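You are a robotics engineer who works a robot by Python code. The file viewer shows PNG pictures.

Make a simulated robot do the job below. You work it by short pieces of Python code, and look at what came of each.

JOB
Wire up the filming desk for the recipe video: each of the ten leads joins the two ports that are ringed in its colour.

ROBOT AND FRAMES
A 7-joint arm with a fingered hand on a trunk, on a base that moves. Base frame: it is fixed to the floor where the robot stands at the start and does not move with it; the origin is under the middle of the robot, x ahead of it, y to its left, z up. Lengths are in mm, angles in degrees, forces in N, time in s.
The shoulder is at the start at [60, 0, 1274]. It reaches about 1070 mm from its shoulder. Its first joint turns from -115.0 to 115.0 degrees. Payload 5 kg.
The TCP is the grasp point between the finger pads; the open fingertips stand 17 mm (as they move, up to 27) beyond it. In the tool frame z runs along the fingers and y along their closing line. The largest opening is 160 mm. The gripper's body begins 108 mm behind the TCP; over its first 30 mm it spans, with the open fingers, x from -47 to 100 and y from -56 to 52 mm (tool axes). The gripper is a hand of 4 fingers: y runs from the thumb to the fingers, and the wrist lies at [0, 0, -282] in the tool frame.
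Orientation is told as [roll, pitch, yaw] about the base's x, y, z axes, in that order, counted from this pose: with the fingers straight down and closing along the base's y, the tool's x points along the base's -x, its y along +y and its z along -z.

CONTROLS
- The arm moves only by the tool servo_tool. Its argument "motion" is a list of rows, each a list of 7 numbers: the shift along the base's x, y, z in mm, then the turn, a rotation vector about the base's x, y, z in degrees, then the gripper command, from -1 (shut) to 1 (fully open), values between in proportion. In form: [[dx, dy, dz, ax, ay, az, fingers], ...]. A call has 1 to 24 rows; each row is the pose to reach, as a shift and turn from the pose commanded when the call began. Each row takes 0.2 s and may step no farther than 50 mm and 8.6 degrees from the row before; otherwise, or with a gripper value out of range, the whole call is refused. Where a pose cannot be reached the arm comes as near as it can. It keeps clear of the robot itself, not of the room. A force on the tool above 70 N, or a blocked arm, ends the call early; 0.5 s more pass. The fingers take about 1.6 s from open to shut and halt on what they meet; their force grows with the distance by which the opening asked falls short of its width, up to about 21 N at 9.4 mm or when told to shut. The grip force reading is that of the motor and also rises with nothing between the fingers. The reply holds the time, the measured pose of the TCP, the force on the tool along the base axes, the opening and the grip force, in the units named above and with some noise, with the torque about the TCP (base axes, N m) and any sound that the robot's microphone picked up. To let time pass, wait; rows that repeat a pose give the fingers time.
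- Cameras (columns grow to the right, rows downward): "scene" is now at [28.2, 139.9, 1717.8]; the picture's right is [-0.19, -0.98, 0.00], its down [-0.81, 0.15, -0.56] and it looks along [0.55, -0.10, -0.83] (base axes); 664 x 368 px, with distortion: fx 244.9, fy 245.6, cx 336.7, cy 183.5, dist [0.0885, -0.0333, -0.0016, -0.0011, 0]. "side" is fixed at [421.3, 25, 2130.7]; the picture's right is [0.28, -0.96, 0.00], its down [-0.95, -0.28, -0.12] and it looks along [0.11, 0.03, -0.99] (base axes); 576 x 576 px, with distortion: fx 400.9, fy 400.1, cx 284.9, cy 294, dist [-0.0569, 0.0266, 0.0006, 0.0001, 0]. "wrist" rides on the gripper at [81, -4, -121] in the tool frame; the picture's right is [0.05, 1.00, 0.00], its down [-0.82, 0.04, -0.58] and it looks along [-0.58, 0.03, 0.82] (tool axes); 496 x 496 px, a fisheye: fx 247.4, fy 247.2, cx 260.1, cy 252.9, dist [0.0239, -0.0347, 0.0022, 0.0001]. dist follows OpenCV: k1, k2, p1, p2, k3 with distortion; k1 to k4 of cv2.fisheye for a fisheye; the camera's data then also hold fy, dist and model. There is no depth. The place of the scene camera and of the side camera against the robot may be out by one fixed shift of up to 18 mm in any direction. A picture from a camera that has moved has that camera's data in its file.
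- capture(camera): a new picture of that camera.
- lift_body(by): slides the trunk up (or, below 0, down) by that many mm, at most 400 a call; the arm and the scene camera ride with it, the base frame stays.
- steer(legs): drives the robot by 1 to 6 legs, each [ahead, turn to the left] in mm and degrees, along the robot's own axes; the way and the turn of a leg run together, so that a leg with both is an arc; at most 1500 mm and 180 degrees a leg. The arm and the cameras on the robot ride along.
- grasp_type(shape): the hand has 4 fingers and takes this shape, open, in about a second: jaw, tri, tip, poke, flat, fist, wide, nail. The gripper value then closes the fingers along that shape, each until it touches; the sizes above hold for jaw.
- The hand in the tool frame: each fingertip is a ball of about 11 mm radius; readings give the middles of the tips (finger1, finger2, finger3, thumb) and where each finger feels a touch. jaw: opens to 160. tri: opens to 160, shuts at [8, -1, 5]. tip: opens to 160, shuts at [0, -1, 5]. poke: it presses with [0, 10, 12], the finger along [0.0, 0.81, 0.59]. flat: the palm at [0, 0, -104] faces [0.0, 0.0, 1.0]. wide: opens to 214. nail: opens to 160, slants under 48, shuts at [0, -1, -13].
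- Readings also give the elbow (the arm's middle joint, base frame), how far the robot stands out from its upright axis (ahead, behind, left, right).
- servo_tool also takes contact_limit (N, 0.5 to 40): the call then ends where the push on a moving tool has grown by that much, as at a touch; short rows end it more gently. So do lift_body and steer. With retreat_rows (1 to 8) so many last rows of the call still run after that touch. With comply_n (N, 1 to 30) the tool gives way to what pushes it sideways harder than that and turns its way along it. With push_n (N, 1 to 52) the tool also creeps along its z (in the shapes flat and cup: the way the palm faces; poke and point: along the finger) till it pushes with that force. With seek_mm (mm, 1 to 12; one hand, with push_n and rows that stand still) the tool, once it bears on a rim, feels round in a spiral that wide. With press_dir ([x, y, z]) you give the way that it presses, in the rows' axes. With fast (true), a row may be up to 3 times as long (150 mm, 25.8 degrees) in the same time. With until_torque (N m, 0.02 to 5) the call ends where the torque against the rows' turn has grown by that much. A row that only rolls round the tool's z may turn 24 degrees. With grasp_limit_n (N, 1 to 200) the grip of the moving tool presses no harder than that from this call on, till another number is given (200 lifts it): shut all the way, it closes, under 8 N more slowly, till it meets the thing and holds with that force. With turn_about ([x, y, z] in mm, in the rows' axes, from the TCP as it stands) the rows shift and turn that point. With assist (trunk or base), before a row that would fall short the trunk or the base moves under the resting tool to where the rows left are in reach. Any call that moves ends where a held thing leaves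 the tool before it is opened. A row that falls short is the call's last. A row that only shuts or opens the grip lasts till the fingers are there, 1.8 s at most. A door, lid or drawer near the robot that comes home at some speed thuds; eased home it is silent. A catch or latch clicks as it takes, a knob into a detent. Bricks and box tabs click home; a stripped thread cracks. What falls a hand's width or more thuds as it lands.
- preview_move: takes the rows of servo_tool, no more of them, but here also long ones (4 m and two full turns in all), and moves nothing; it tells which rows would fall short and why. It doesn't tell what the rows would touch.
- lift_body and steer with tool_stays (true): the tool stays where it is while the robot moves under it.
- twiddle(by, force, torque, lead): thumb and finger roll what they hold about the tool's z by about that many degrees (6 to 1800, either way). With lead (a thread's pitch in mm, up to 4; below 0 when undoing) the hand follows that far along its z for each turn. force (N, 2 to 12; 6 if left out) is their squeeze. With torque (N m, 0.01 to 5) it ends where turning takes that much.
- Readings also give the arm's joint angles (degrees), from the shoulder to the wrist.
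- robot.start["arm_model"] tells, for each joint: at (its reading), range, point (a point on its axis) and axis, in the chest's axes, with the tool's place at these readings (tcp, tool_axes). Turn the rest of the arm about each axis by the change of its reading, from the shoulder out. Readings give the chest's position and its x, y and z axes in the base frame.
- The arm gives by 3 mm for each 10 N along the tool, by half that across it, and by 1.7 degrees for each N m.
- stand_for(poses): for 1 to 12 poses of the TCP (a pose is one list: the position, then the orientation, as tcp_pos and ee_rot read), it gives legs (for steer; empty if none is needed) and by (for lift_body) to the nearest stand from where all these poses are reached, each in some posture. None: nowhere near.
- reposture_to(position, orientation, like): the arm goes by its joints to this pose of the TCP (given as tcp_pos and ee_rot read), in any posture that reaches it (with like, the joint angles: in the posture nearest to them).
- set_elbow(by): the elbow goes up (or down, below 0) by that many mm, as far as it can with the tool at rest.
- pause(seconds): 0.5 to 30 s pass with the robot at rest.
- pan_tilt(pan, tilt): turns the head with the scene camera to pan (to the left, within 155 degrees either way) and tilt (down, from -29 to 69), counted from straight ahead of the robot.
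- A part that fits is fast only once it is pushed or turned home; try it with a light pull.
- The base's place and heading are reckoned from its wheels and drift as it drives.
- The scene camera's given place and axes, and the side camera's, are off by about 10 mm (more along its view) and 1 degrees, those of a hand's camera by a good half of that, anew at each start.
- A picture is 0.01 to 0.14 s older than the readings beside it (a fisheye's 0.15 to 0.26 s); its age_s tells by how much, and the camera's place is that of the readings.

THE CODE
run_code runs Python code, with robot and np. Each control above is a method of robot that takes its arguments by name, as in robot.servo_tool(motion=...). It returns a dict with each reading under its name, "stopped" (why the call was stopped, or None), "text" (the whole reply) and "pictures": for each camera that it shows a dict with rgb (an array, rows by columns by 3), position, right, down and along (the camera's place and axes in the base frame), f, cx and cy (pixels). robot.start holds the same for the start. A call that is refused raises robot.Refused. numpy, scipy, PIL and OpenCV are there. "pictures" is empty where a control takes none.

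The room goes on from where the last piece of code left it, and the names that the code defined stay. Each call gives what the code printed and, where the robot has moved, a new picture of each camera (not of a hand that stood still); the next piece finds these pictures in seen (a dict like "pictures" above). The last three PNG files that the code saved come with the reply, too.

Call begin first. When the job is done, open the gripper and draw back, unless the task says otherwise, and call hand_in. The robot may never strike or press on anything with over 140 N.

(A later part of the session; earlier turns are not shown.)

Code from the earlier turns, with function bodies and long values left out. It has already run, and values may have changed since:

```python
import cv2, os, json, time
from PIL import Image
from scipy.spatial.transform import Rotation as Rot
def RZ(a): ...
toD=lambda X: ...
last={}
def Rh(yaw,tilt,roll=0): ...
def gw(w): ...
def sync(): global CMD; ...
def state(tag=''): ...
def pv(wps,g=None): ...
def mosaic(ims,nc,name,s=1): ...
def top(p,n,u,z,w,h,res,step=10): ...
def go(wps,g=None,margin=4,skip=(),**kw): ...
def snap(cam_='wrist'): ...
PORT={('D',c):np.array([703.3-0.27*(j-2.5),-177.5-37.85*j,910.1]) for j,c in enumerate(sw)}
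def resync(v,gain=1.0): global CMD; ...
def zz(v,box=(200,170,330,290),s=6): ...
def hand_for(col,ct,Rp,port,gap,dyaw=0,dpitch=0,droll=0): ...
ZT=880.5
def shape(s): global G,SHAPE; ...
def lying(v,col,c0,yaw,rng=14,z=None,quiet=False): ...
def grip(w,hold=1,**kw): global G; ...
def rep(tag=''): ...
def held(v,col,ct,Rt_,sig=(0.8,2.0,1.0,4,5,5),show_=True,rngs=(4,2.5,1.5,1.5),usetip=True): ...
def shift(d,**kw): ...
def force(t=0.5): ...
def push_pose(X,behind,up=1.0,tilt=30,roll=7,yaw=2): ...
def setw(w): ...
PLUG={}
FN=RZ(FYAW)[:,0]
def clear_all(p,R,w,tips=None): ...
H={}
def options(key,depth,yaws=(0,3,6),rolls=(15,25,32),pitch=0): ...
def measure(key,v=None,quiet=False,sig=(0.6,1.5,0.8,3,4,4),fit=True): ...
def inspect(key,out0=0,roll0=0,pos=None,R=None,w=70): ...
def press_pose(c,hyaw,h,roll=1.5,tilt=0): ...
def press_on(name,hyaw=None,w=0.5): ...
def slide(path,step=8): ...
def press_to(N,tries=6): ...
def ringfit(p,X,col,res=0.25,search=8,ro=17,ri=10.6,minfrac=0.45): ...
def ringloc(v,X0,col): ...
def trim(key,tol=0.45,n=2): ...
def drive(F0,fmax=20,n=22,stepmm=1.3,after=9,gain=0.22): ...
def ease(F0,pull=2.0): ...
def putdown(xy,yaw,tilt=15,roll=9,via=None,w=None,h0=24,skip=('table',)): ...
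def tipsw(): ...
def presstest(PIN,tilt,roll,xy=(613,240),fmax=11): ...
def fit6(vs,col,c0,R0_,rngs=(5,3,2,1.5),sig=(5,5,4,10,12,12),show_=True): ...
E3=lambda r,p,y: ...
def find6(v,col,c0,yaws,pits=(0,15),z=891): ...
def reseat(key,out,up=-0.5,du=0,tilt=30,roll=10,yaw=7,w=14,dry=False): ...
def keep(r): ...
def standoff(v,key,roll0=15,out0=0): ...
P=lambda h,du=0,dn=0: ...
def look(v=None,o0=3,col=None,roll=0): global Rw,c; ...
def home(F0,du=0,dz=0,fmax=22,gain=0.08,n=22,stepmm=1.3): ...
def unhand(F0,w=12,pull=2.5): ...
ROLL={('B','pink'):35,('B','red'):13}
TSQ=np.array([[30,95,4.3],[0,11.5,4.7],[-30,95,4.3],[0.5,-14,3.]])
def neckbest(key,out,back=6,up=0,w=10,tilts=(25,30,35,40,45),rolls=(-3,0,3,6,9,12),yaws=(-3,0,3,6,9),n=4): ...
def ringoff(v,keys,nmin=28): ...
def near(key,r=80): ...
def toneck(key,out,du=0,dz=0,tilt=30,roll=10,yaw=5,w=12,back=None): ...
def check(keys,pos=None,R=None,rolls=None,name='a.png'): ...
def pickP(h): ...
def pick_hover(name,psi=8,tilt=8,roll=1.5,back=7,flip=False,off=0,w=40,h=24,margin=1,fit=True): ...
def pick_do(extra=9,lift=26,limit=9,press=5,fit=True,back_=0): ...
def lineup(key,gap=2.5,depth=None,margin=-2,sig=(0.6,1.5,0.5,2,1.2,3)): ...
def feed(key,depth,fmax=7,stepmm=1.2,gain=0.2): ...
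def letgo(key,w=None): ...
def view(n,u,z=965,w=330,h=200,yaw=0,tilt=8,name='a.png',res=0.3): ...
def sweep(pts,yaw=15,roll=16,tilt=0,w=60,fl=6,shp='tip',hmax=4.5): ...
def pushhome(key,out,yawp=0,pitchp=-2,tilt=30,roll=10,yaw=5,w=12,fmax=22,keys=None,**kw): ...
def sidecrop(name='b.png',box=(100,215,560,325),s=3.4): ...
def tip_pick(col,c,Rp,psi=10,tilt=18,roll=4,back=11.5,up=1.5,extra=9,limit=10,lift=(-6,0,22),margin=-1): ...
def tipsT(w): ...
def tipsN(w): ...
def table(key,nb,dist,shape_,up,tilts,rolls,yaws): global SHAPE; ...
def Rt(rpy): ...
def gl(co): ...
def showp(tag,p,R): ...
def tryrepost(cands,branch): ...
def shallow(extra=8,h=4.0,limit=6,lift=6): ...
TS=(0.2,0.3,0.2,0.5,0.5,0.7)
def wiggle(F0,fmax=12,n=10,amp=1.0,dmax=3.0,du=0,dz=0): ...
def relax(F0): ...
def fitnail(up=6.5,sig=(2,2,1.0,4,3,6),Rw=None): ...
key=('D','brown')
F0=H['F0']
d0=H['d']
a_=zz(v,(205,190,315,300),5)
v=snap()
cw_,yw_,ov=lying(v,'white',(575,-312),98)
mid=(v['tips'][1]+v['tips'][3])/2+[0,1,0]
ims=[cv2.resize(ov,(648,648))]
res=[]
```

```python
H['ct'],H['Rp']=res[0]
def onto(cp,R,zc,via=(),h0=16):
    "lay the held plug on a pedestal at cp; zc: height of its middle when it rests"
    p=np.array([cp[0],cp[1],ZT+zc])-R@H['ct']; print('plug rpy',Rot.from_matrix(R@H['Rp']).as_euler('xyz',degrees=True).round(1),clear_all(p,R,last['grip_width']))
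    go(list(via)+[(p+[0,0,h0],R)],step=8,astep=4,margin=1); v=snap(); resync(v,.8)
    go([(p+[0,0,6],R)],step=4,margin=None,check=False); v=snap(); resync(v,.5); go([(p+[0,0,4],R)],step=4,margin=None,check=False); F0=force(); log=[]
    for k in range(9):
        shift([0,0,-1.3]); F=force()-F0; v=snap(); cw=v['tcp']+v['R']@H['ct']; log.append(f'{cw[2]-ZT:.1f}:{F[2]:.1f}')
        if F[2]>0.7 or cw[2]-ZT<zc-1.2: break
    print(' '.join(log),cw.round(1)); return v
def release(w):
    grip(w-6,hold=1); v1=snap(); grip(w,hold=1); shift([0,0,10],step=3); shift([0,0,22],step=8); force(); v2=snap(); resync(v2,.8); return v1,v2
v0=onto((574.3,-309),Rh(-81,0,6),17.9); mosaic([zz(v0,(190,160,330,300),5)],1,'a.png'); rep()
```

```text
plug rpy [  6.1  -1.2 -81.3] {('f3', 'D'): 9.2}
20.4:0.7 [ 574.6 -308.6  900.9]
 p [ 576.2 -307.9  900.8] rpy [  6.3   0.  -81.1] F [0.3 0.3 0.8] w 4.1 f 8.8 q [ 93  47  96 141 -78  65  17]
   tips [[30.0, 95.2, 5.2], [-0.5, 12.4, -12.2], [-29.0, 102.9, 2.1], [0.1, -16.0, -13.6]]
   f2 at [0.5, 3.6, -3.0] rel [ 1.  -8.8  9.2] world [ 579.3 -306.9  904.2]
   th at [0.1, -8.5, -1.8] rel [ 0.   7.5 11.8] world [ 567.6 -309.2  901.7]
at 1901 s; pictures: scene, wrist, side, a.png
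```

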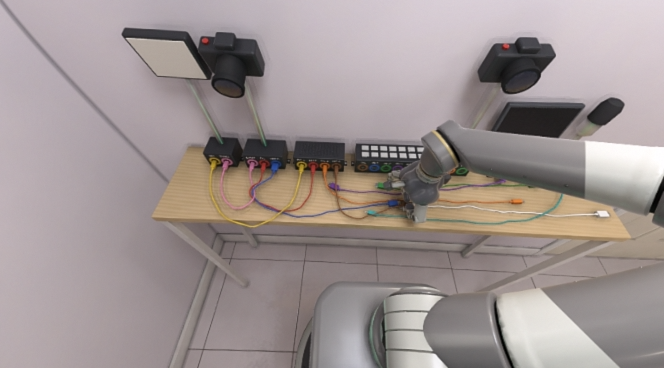

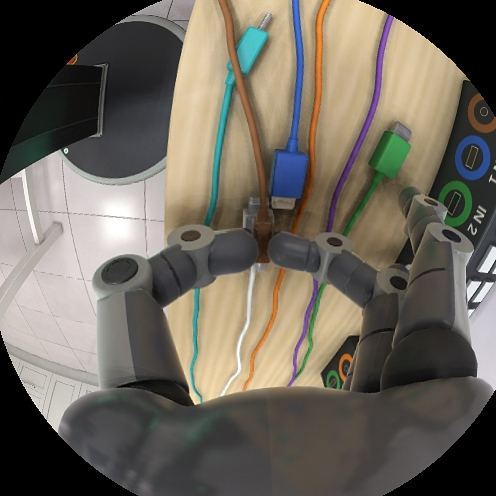

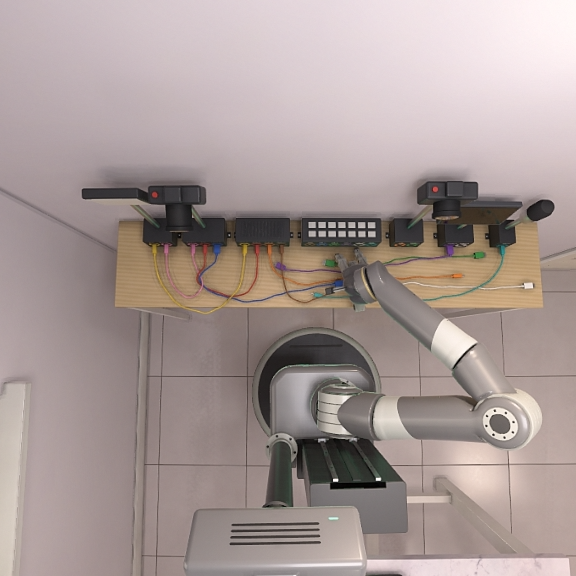

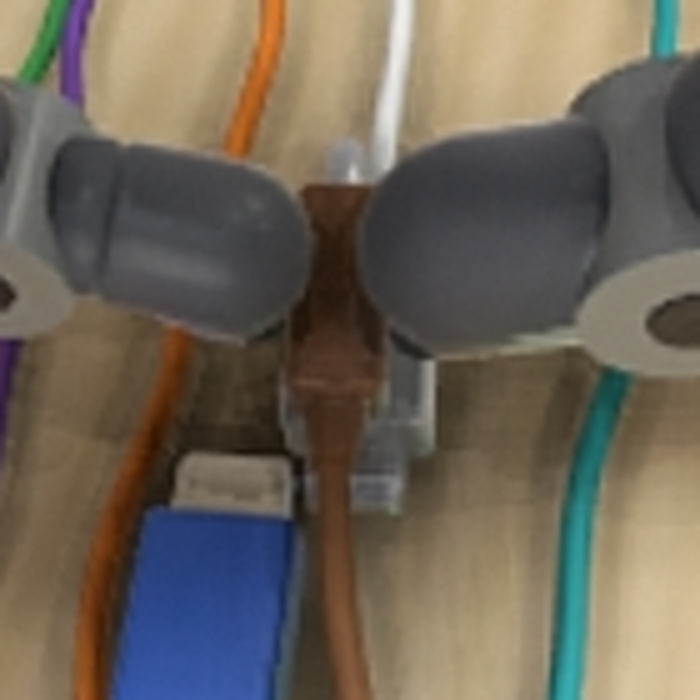

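```python
shift([-3,0,14],step=4); R=Rh(-88,0,7); cw=np.array([557,-372,ZT+20]); go([(cw-R@H['ct']+[0,0,12],R),(cw-R@H['ct'],R)],step=8,astep=3,margin=0)
v=snap(); resync(v,.8); r=shift([0,0,-14.5],step=1.5,contact_limit=1.8); v=snap(); print((v['tcp']+v['R']@H['ct']-[0,0,ZT]).round(1)); grip(16,hold=1); sync(); shift([0,0,30],step=8); v=snap(); resync(v,.8)
go([((560,-400,965),Rh(-30,4,8))],margin=2)
v0,v1=sweep([(557,-435),(585,-432),(589,-375),(583,-430),(540,-440),(532,-430),(530,-372)])
v=view(590,-300,w=330,h=200,res=0.25)
```

```text
[ 558.  -371.6    9.4]
thumb down at 2.3
   th at [-6.3, -48.2, 18.2] rel [-6.3 -5.5 13.9] world [ 563.1 -435.1  879.9]
swept p [ 520.2 -334.5  913. ] rpy [16.1 -0.1 15. ] F [0.3 0.1 0. ] w 59.1 f 0.0 q [ 103   63   98  136  -74   85 -102]
at 1942 s; pictures: scene, wrist, side, a.png
```

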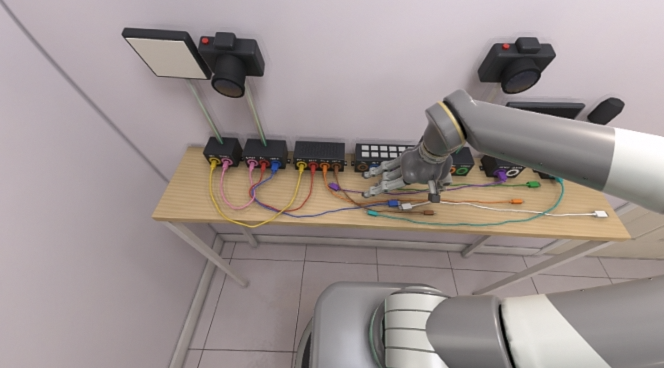

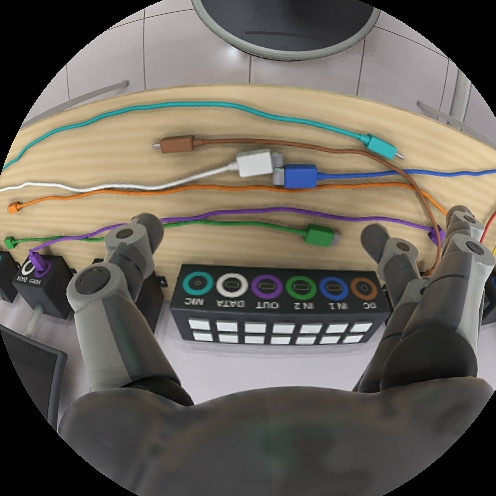

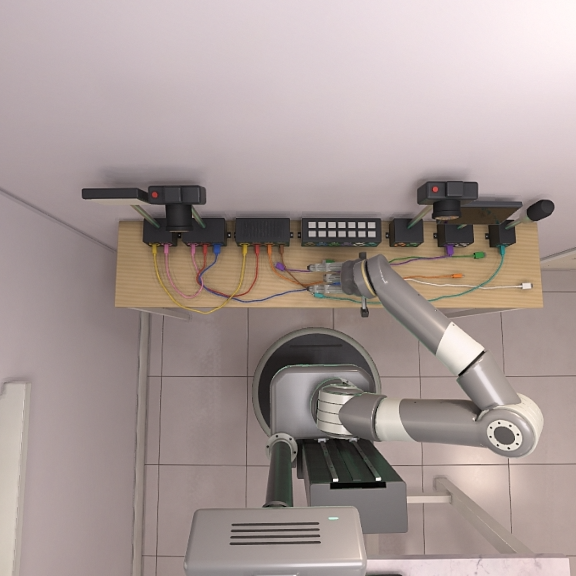

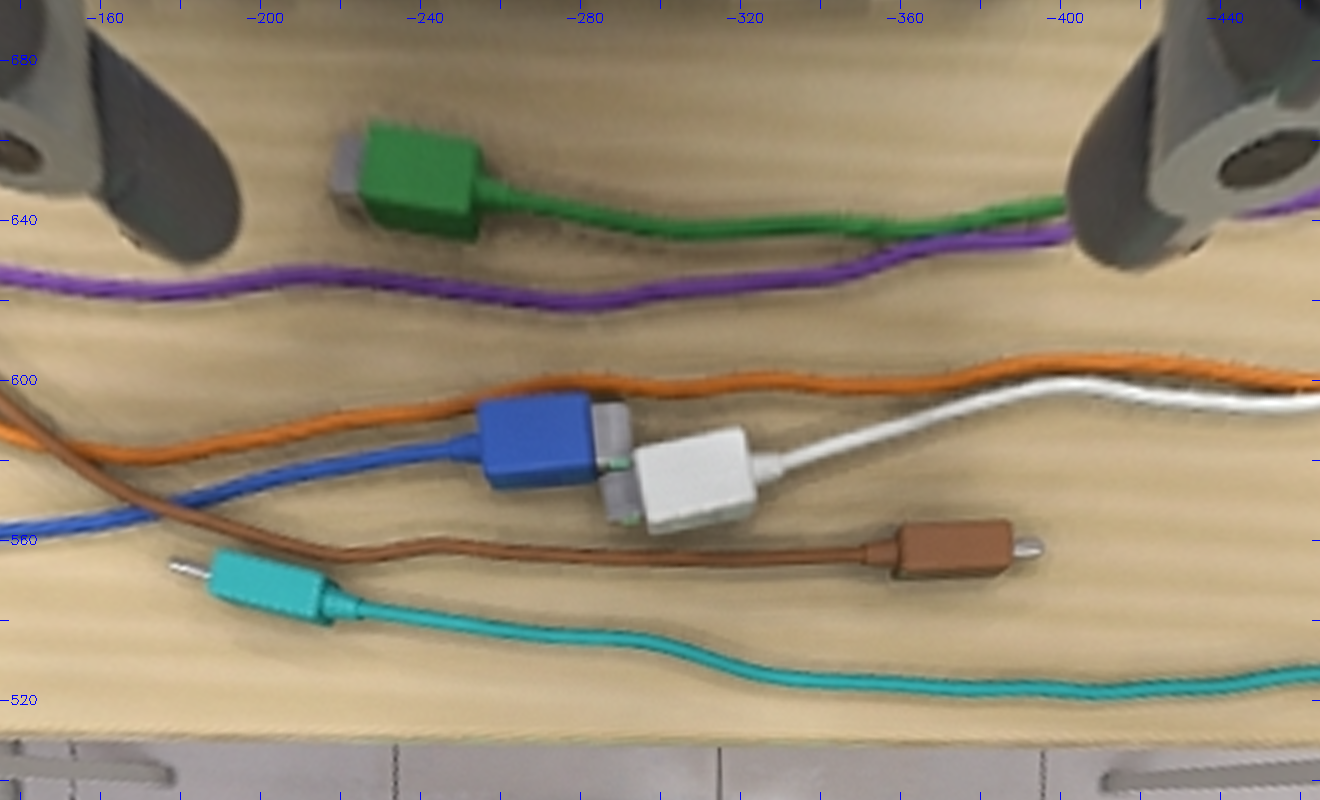

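```python
PLUG['brown R']=(np.array([557,-372,886.3]),-88.)
go([((565,-370,975),Rh(-40,6,2))],margin=2,g=gw(60)); shape('nail'); setw(36)
v,ov=pick_hover('brown R',psi=8,tilt=3,roll=1.5,back=8.5,w=34)
ims=pick_do(extra=9,lift=26,press=6); mosaic([cv2.resize(ov,(648,648))]+ims,3,'a.png',0.8); rep(); options(key,5,yaws=(0,3),rolls=(31,34),pitch=-2)
```

```text
brown lying at [ 558.8 -371.9  886.4] yaw -90.7 cover 0.82 n 26 med 0.25
hover p [ 557.2 -363.3  903.4] rpy [  1.6  -3.  -80.1] F [ 0.1 -0.   0.3] w 35.5 f 0.1 q [ 98  43  94 139 -76  68   5]
{('f3', 'D'): 3.8}
down: pinch height 12.2 off [-9.3  1.2  6.3]
lifted p [ 562.5 -363.9  903.9] rpy [  1.4  -2.9 -82.7] F [ 0.6 -0.2 -0.2] w 6.9 f 9.3 q [ 97  42  92 138 -75  68   7]
brown held: d [ 0.8 -0.3 -0.2  1.4  1.8  2. ] n 44 6 med 0.1 rpy [  0.2   1.6 -84.6] pinch [-9.3  0.3  5.7]
skew 2.1
 p [ 562.5 -363.9  903.9] rpy [  1.4  -2.9 -82.7] F [ 0.6 -0.2 -0.2] w 6.9 f 9.3 q [ 97  42  92 138 -75  68   7]
   tips [[29.9, 94.6, 4.5], [-0.9, 12.8, -12.0], [-30.1, 94.5, 4.8], [0.6, -16.6, -14.2]]
   f2 at [0.0, 5.2, -12.4] rel [ 0.9 -7.6 -0.4] world [ 567.3 -362.7  916.4]
   th at [-1.1, -7.6, -13.4] rel [-1.7  9.   0.8] world [ 554.7 -365.4  917.1]
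roll 31 yaw 0 [32. -7. -1.] {('f3', 'C'): -2.7, ('th', 'table'): 6.7}
roll 31 yaw 3 [32. -7.  2.] {('f3', 'C'): -0.6, ('th', 'table'): 6.7, ('th', 'D'): 8.9}
roll 34 yaw 0 [35. -7. -1.] {('f3', 'C'): 1.7, ('th', 'table'): 4.7}
roll 34 yaw 3 [35. -7.  2.] {('f3', 'C'): 3.1, ('th', 'table'): 4.7, ('th', 'D'): 8.8}
at 1961 s; pictures: scene, wrist, side, a.png
```

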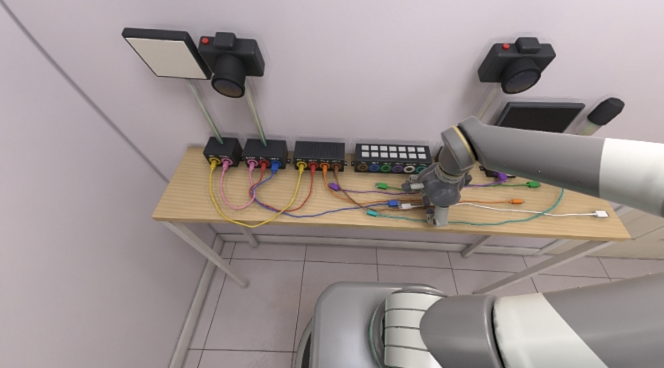

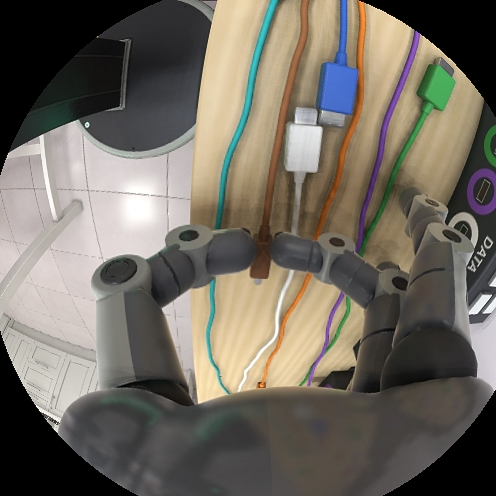

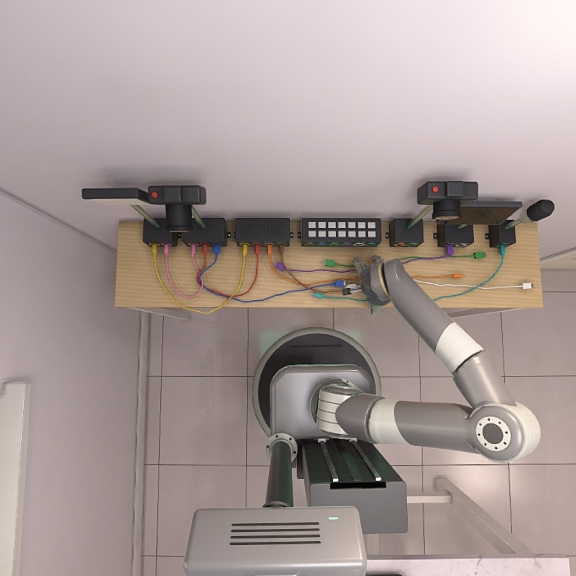

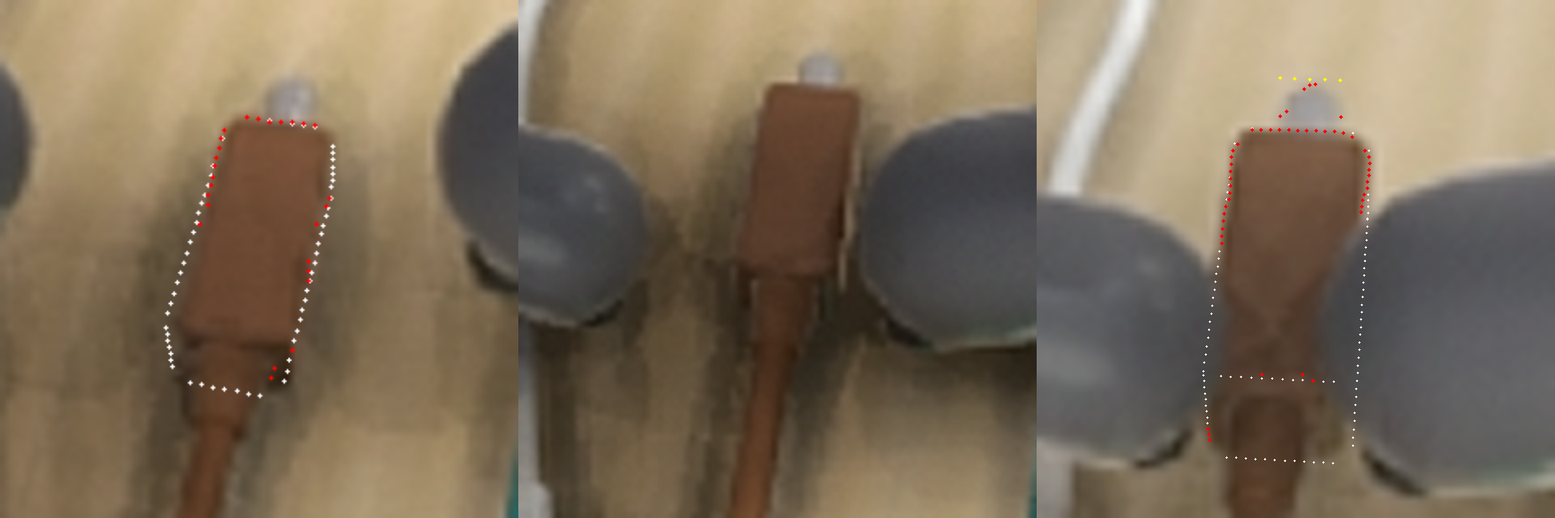

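```python
ang=dict(dyaw=3,dpitch=-2,droll=33); H['ang']=ang; H['X']=PORT[key].copy()
go([((560,-350,955),Rh(-78,4,6)),((590,-305,965),Rh(-50,5,10)),((625,-245,960),Rh(-22,6,16)),((650,-195,945),Rh(-3,7,27))],step=9,astep=4,margin=4,contact_limit=3); state()
p,R=hand_for('brown',H['ct'],H['Rp'],PORT[key],12,**ang); go([(p+[0,0,12],R)],step=6,astep=4,margin=0.5,contact_limit=3)
v,X,e,im=measure(key,sig=TS); resync(v,.7)
p,R=hand_for('brown',H['ct'],H['Rp'],X,5.5,**ang); go([(p+[0,0,8],R),(p,R)],step=3,margin=0.5,contact_limit=2.5); state('pre')
ims=lineup(key,gap=3,depth=5,margin=-1,sig=TS); mosaic([np.clip(x*1.4,0,255).astype(np.uint8) for x in ims],2,'a.png'); rep()
```

```text
p [ 649.6 -196.   945.7] rpy [26.9 -7.2 -3.2] F [-0.7 -0.2 -1. ] w 6.9 f 8.8 q [ 82  67  98 130 -72  66 -64]
brown held: d [ 0.   0.   0.  -0.  -0.  -0.1] n 42 2 med 0.27 rpy [32.8 -2.   2.4] pinch [-9.3  0.3  5.7]
ring [ 704.3 -177.   909.9] Xr [ 703.6 -177.4  910.4] n 49
tip-port [-11.7  -1.    9.9]
pre p [ 665.9 -171.8  907.3] rpy [34.1 -6.9  1.7] F [ 0.5 -0.8  2. ] w 6.8 f 8.8 q [ 77  75  90 126 -71  63 -72]
brown held: d [-0.   0.1  0.   0.  -0.1  0. ] n 39 1 med 0.66 rpy [32.7 -2.2  2.5] pinch [-9.3  0.2  5.7]
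ring [ 704.3 -177.1  909.4] Xr [ 704.5 -177.   909.3] n 60
tip-port [-6.1  0.6  1.4]
at depth 5 [34. -7.  2.] {('f3', 'C'): 1.1, ('th', 'table'): 4.5, ('th', 'D'): 8.6}
brown held: d [-0.   0.1 -0.  -0.1  0.  -0.1] n 40 0 med 0.39 rpy [32.8 -2.1  2.2] pinch [-9.3  0.1  5.7]
ring [ 704.3 -177.3  910.6] Xr [ 705.1 -176.8  910. ] n 52
tip-port [-4.   0.4  0.7]
brown held: d [-0.   0.1  0.  -0.  -0.  -0.1] n 39 0 med 0.38 rpy [32.7 -2.   2.1] pinch [-9.3 -0.   5.7]
ring [ 704.3 -178.6  910.2] Xr [ 705.5 -177.8  909.3] n 55
tip-port [-3.5 -0.5 -0.6]
 p [ 670.6 -174.6  903.1] rpy [34.1 -6.8  1.7] F [-0.2  0.2  0. ] w 6.9 f 8.5 q [ 77  75  90 125 -72  63 -72]
   tips [[29.9, 94.6, 4.5], [-0.9, 12.8, -12.0], [-30.1, 94.5, 4.8], [0.6, -16.6, -14.2]]
   f2 at [0.7, 5.2, -11.5] rel [ 1.6 -7.6  0.5] world [ 668.5 -176.8  915.4]
   th at [-0.1, -6.3, -12.9] rel [-0.7 10.3  1.3] world [ 670.2 -187.1  910.2]
at 1978 s; pictures: scene, wrist, side, a.png
```

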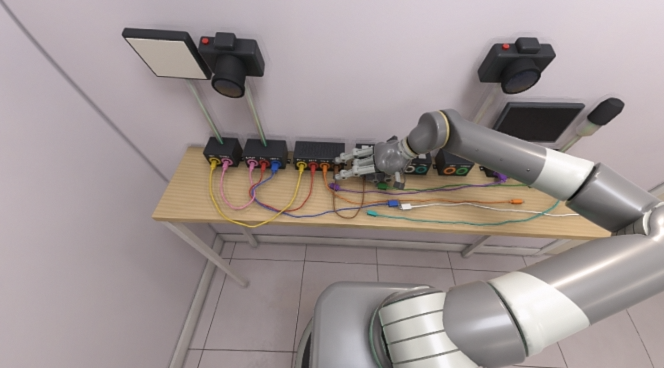

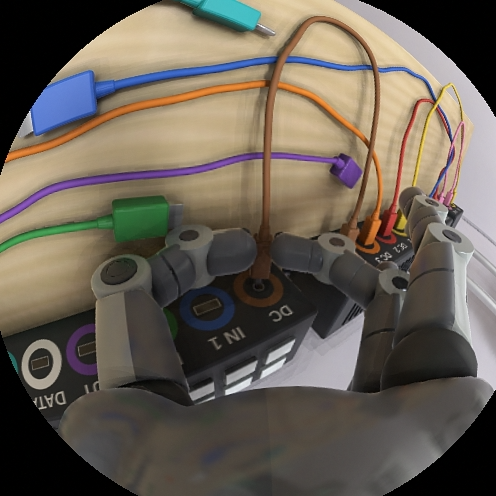

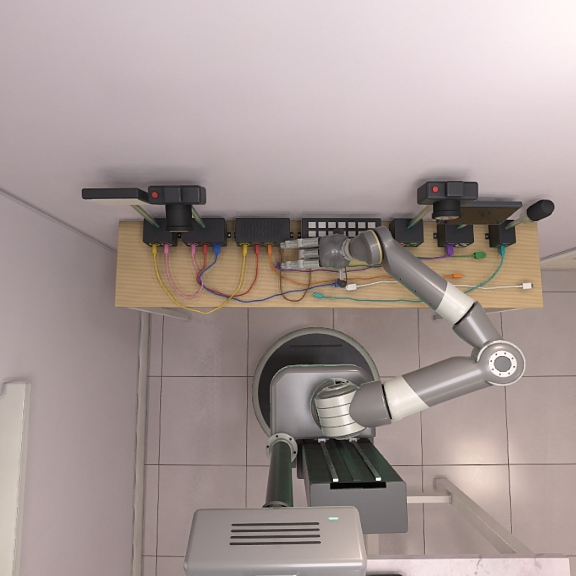

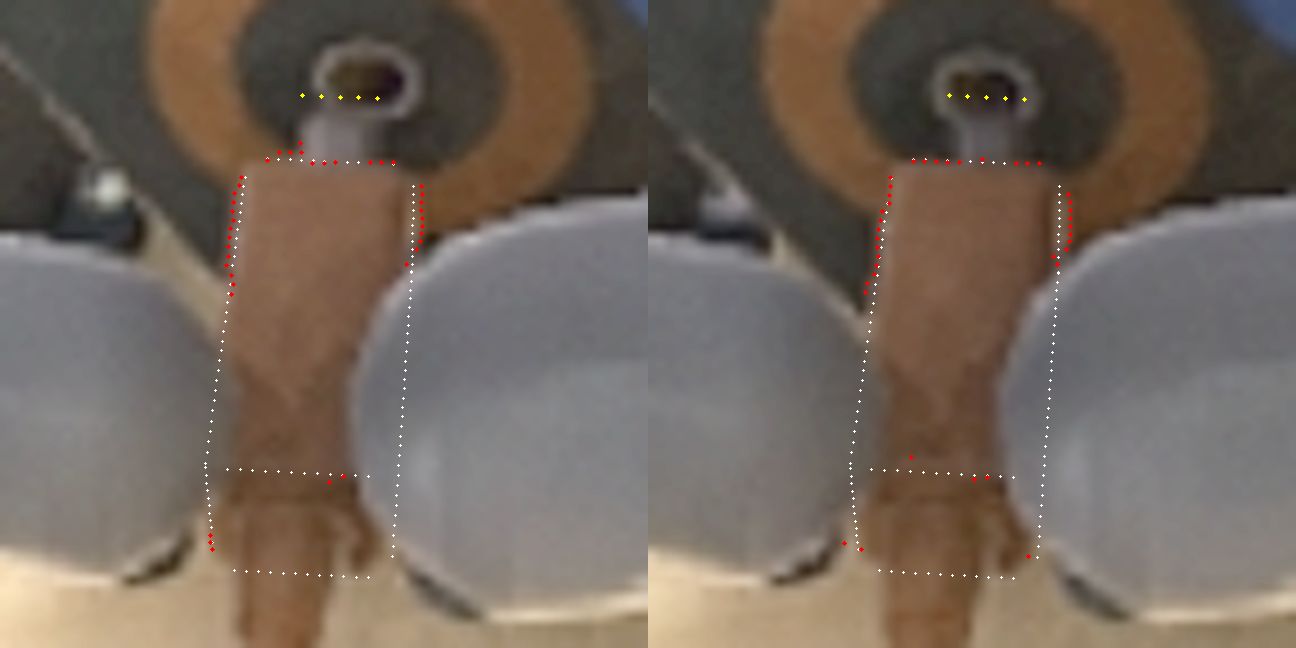

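```python
shift([0,0,1.3]); v,X,e,im0=measure(key,sig=TS); H['e']=e
grip(0,hold=1,grasp_limit_n=12)
im=feed(key,5.5,fmax=8); F0=H['F0']; d0=H['d']
v=snap(); rep(); mosaic([np.clip(x*1.4,0,255).astype(np.uint8) for x in (im0,im)],2,'a.png')
```

```text
brown held: d [-0.   0.  -0.  -0.   0.  -0.1] n 39 0 med 0.3 rpy [32.7 -1.9  2.1] pinch [-9.3 -0.1  5.7]
ring [ 704.3 -177.8  910. ] Xr [ 704.8 -177.5  909.6] n 51
tip-port [-3.8  0.5  0.9]
-2.8:(-0.5,0.1,-0.1) -1.4:(-0.2,-0.4,-0.2) -0.8:(-1.5,0.4,0.1) 0.0:(-2.3,0.2,0.3) 1.1:(-2.5,-0.1,-0.0) 1.6:(-4.1,-0.3,0.2) 2.3:(-5.2,-0.6,0.3) 2.6:(-7.2,-0.4,1.0) 3.5:(-7.8,-1.0,0.5) 4.1:(-9.2,-1.0,0.9)
brown held: d [ 0.3  0.3 -0.   0.1  2.2  1.2] n 40 0 med 0.45 rpy [32.9 -0.8  4.3] pinch [-9.5 -0.7  5.8]
ring [ 704.3 -177.7  910.6] Xr [ 703.7 -178.1  911.1] n 23
tip-port [ 5.9  1.4 -0.5]
 p [ 678.7 -174.7  904.4] rpy [34.1 -6.8  1.7] F [-9.  -1.4  1.1] w 7.3 f 12.1 q [ 76  76  90 124 -72  64 -72]
   tips [[30.2, 93.9, 5.0], [-0.9, 12.8, -12.0], [-29.7, 94.4, 4.7], [0.5, -17.3, -14.5]]
   f2 at [0.0, 5.3, -12.7] rel [ 0.9 -7.5 -0.7] world [ 677.2 -177.5  917.8]
   th at [-0.2, -7.9, -12.9] rel [-0.7  9.4  1.6] world [ 678.6 -188.5  910.6]
at 1992 s; pictures: scene, wrist, side, a.png
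```

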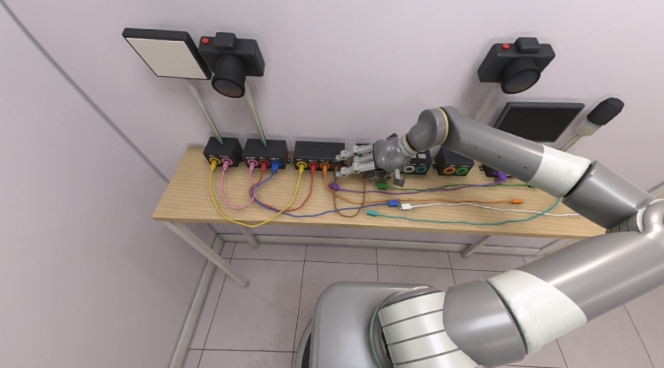

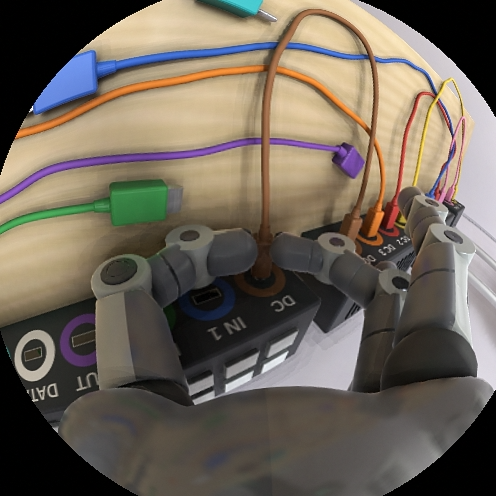

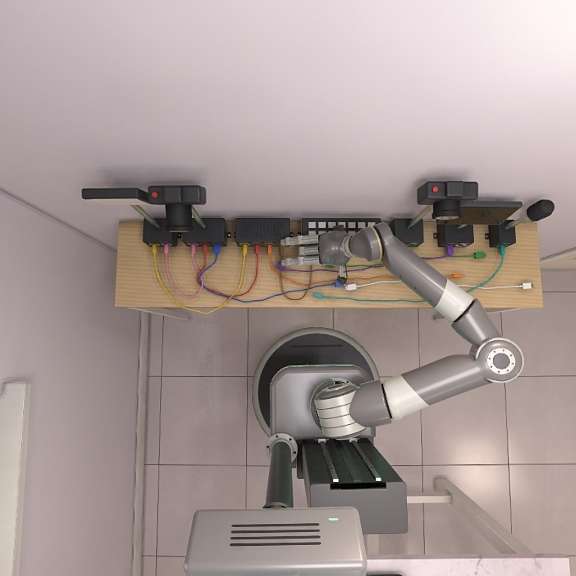

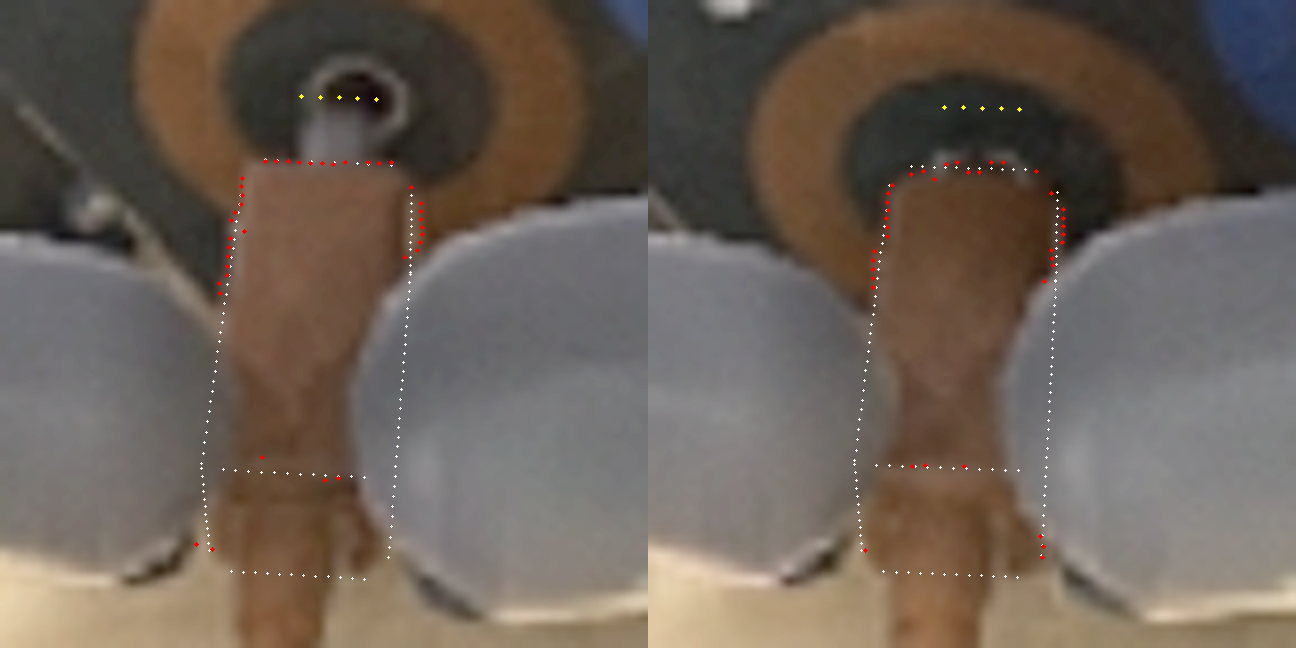

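```python
relax(F0); letgo(key); go([((640,-177,968),Rh(0,12,10))],margin=1); shape('tip')
ROLL[key]=33
v=check([key]); state()
for t,ro in((30,10),(25,14),(20,16),(15,18)):
    p,R=push_pose(PORT[key],28+4.5+6.5,up=0,yaw=6,roll=ro,tilt=t); print(t,ro,pv([(p+[-8,0,30],R),(p,R)]),clear_all(p+FN*4.5,R,3,tips=TSQ))
```

```text
relaxed [-1.2  0.   0.6]
off p [ 662.4 -181.2  938.1] rpy [34.  -6.7  1.7] F [ 0.4 -0.1  0.2] w 17.6 f 0.0 q [ 79  74  95 125 -69  67 -74]
('D', 'brown') ring [ 704.3 -177.5  910. ] [ 704.8 -177.4  909.6] 55  brown stands off 4.7 roll,pitch,yaw [32.  -1.9  1.7] dy,dz [-0.  0.] n 101
 p [ 651.  -180.8  958.7] rpy [  3.3 -20.7   0.1] F [0.  0.4 0.2] w 119.7 f 0.0 q [ 77  45 103 138 -86  61 -39]
30 10 (3, 'every row is in reach') {('f1', 'loosepurple'): 7.6}
25 14 (3, 'every row is in reach') {}
20 16 (4, 'every row is in reach') {}
15 18 (4, 'every row is in reach') {}
at 2004 s; pictures: scene, wrist, side, a.png
```

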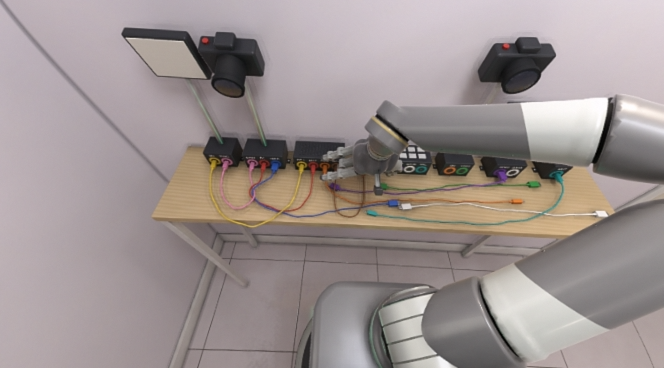

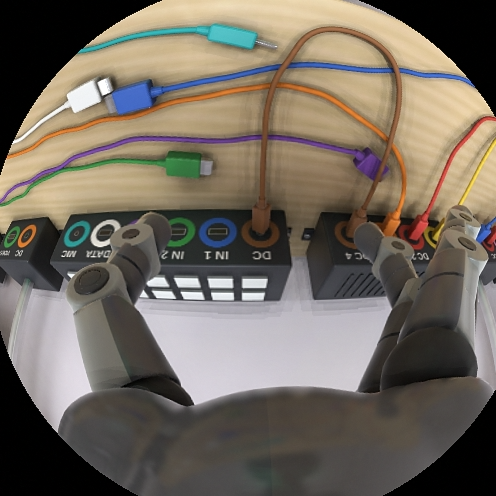

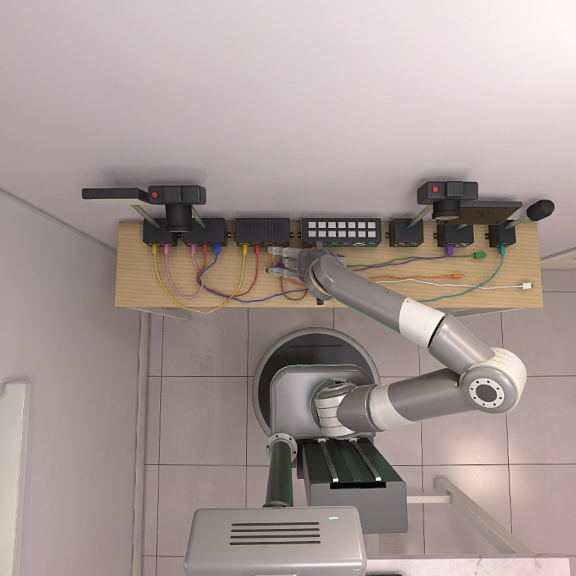

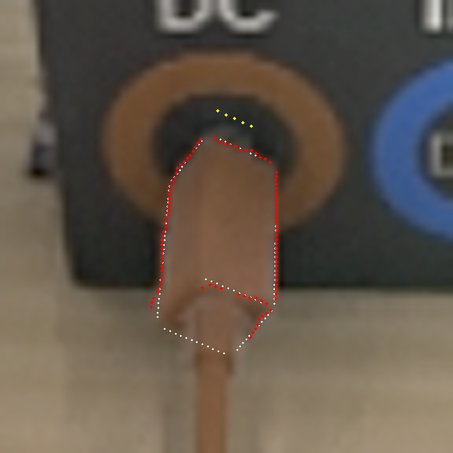

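```python
ok=pushhome(key,4.7,yawp=1.5,pitchp=-2,tilt=22,roll=16,yaw=4,w=13); print(ok)
```

```text
rings 1 [-0.2  1.2 -0.8]
   th at [-4.9, -9.6, 5.1] rel [-3.8  9.6  1.1] world [ 672.  -186.2  908.9]
at neck p [ 664.2 -178.7  914.3] rpy [ 15.8 -22.1   3.5] F [-0.4 -0.7  0.1] w 12.0 f 0.1 q [ 79  58  94 139 -89  51 -47]
neck w 5.3 F [-2.7 -1.5  0.1]
   >> heard: snap
heard: snap
-0.1:(-4.0,-2.0,-0.2) -0.3:(-7.5,-3.0,0.2) -0.8:(-9.0,-3.1,-0.2) -0.2:(-10.8,-2.9,0.1) 3.1:(-8.5,-3.4,0.3)* 5.1:(-8.0,-3.4,0.4) 5.2:(-11.6,-2.4,1.1) 5.4:(-14.0,-2.9,0.8)
pull 0.0:-2.3 -0.3:-0.5 -1.7:1.3 -1.9:1.6 -0.3:3.8
('D', 'brown') ring [ 704.3 -176.5  910.2] [ 703.8 -176.5  910.6] 59  brown stands off 0.9 roll,pitch,yaw [14.1 -2.4 -0.8] dy,dz [0.2 0. ] n 110
True
at 2036 s; pictures: scene, wrist, side, b.png, a.png
```

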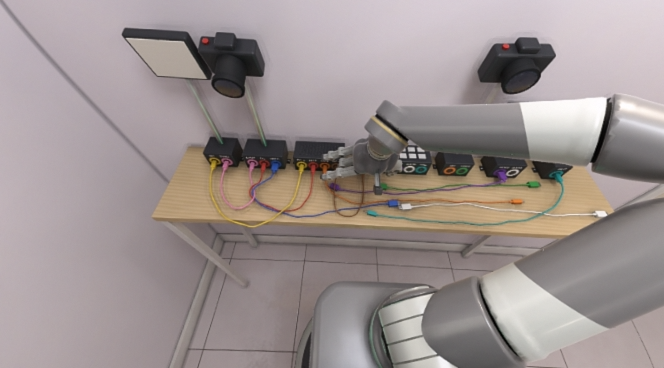

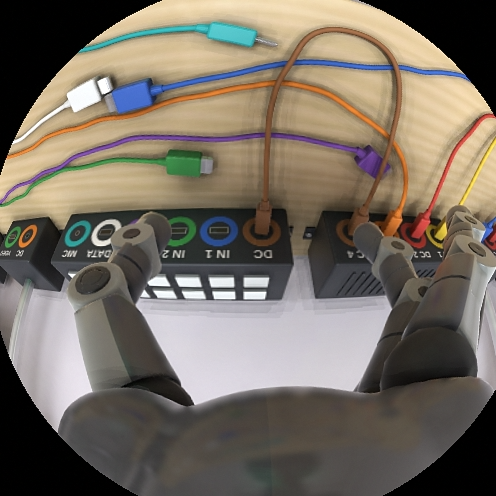

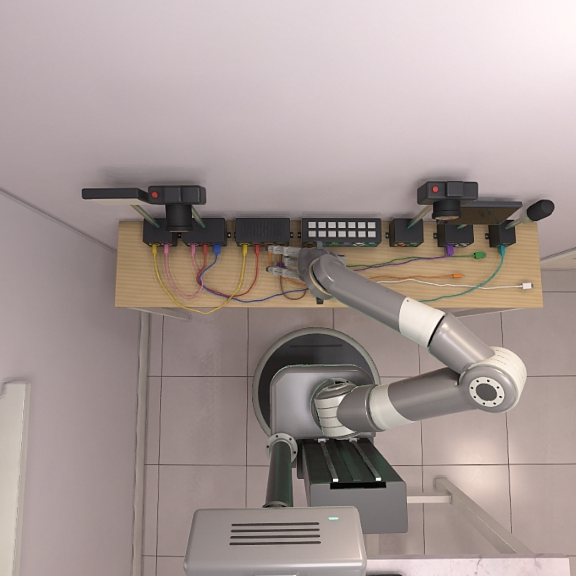

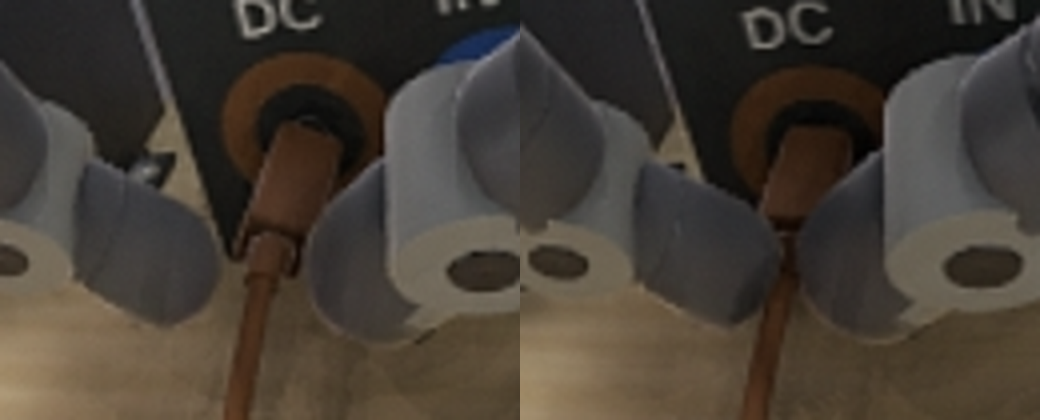

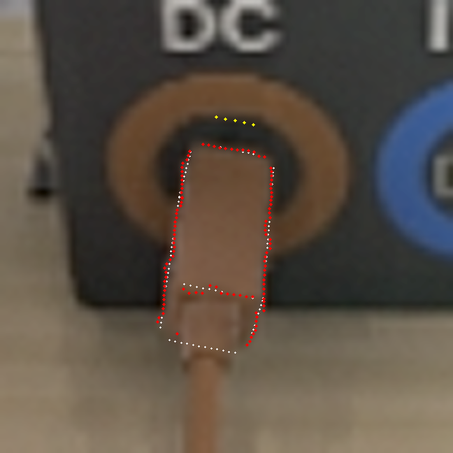

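```python
def repush(F0,f=12):
    for k in range(9):
        F=force()-F0
        if F[0]<-f: break
        shift([1.5,0,0])
    print('repush',F.round(1)); relax(F0)
def unhand(F0,w=12,pull=2.0):
    ease(F0,pull=pull); repush(F0); grip(w,hold=1); shift([-5,0,6],step=3); shift([-8,0,24],step=8); v=snap(); resync(v,.8)
PLUG['white L']=(np.array([575.,-309,886.5]),100.)
go([((600,-260,975),Rh(45,6,2))],margin=2,g=gw(60)); shape('nail'); setw(40)
v,ov=pick_hover('white L',psi=0,tilt=3,roll=1.5,back=4,w=38); mosaic([ov],1,'a.png'); Image.fromarray(top(v,575,-305,886,130,110,0.15,10)).save('b.png')
```

```text
Traceback (most recent call last):
  File "code153", line 9, in pick_hover
    travel(*pickP(h),g=gw(w),margin=margin); setw(w); v=snap(); resync(v,0.8); ov=None
    ~~~~~~^^^^^^^^^^^^^^^^^^^^^^^^^^^^^^^^^
  File "code64", line 11, in travel
    return go(wp+[(p,R)],g=g,**kw)
  File "code19", line 37, in go
    return _go(wps,g=g,**kw)
  File "code9", line 25, in go
    if not t.startswith('every row'): raise RuntimeError(t.split('\n')[0])
                                      ^^^^^^^^^^^^^^^^^^^^^^^^^^^^^^^^^^^^
RuntimeError: would fall short: row 8 (row 8: joint 7 at its end (1 is at the shoulder); short by 4.0 mm and 3.0 degrees; another posture of the arm reaches the last pose; with assist the robot looks for a place from which the rows are in reach)
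at 2042 s; pictures: scene, wrist, side
```

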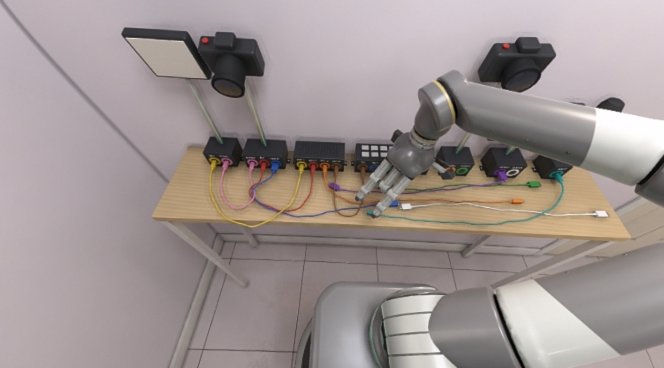

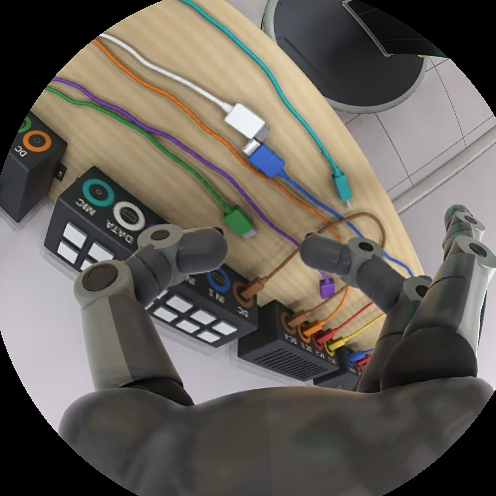

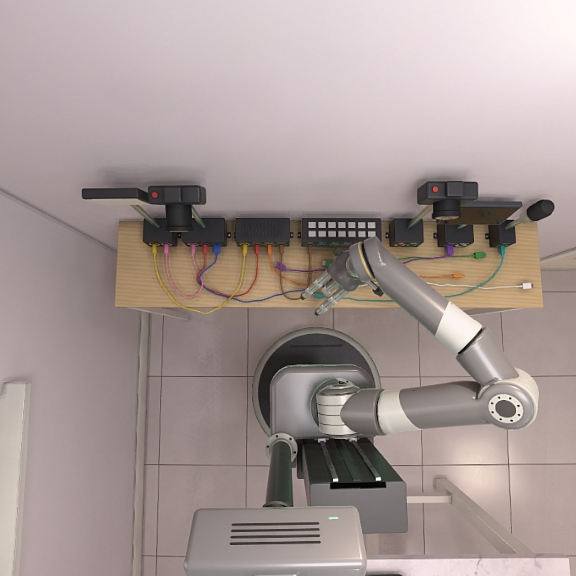

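```python
go([((620,-240,1010),Rh(-15,15,4))],margin=5); state(); print(toD(last['elbow']).round(0))
r=keep(robot.set_elbow(by=200)); sync(); state(); print(toD(last['elbow']).round(0))
ok=tryrepost([((620,-240,1010),Rh(y,15,r_),s) for y,r_ in((0,10),(30,5),(60,0)) for s in(25,0,-25)],-1); print(ok,toD(last['elbow']).round(0))
```

```text
p [ 620.  -239.5 1009.2] rpy [  4.1 -15.2 -15.2] F [-0.   0.3 -1.8] w 37.9 f 0.0 q [ 92  44 114 135 -74  72 -44]
[ 261. -499. 1377.]
 p [ 619.8 -239.5 1009.1] rpy [  4.  -15.2 -15. ] F [-0.9  0.4 -0.6] w 37.9 f 0.1 q [108  26 120 135 -50  55 -56]
[ 218. -395. 1440.]
refused (620, -240, 1010) [ 10. -15.  -0.] 25
refused (620, -240, 1010) [ 10. -15.  -0.] 0
refused (620, -240, 1010) [ 10. -15.  -0.] -25
refused (620, -240, 1010) [  5. -15.  30.] 25
refused (620, -240, 1010) [  5. -15.  30.] 0
refused (620, -240, 1010) [  5. -15.  30.] -25
refused (620, -240, 1010) [  0. -15.  60.] 25
refused (620, -240, 1010) [  0. -15.  60.] 0
refused (620, -240, 1010) [  0. -15.  60.] -25
False [ 218. -395. 1440.]
at 2046 s; pictures: scene, wrist, side
```

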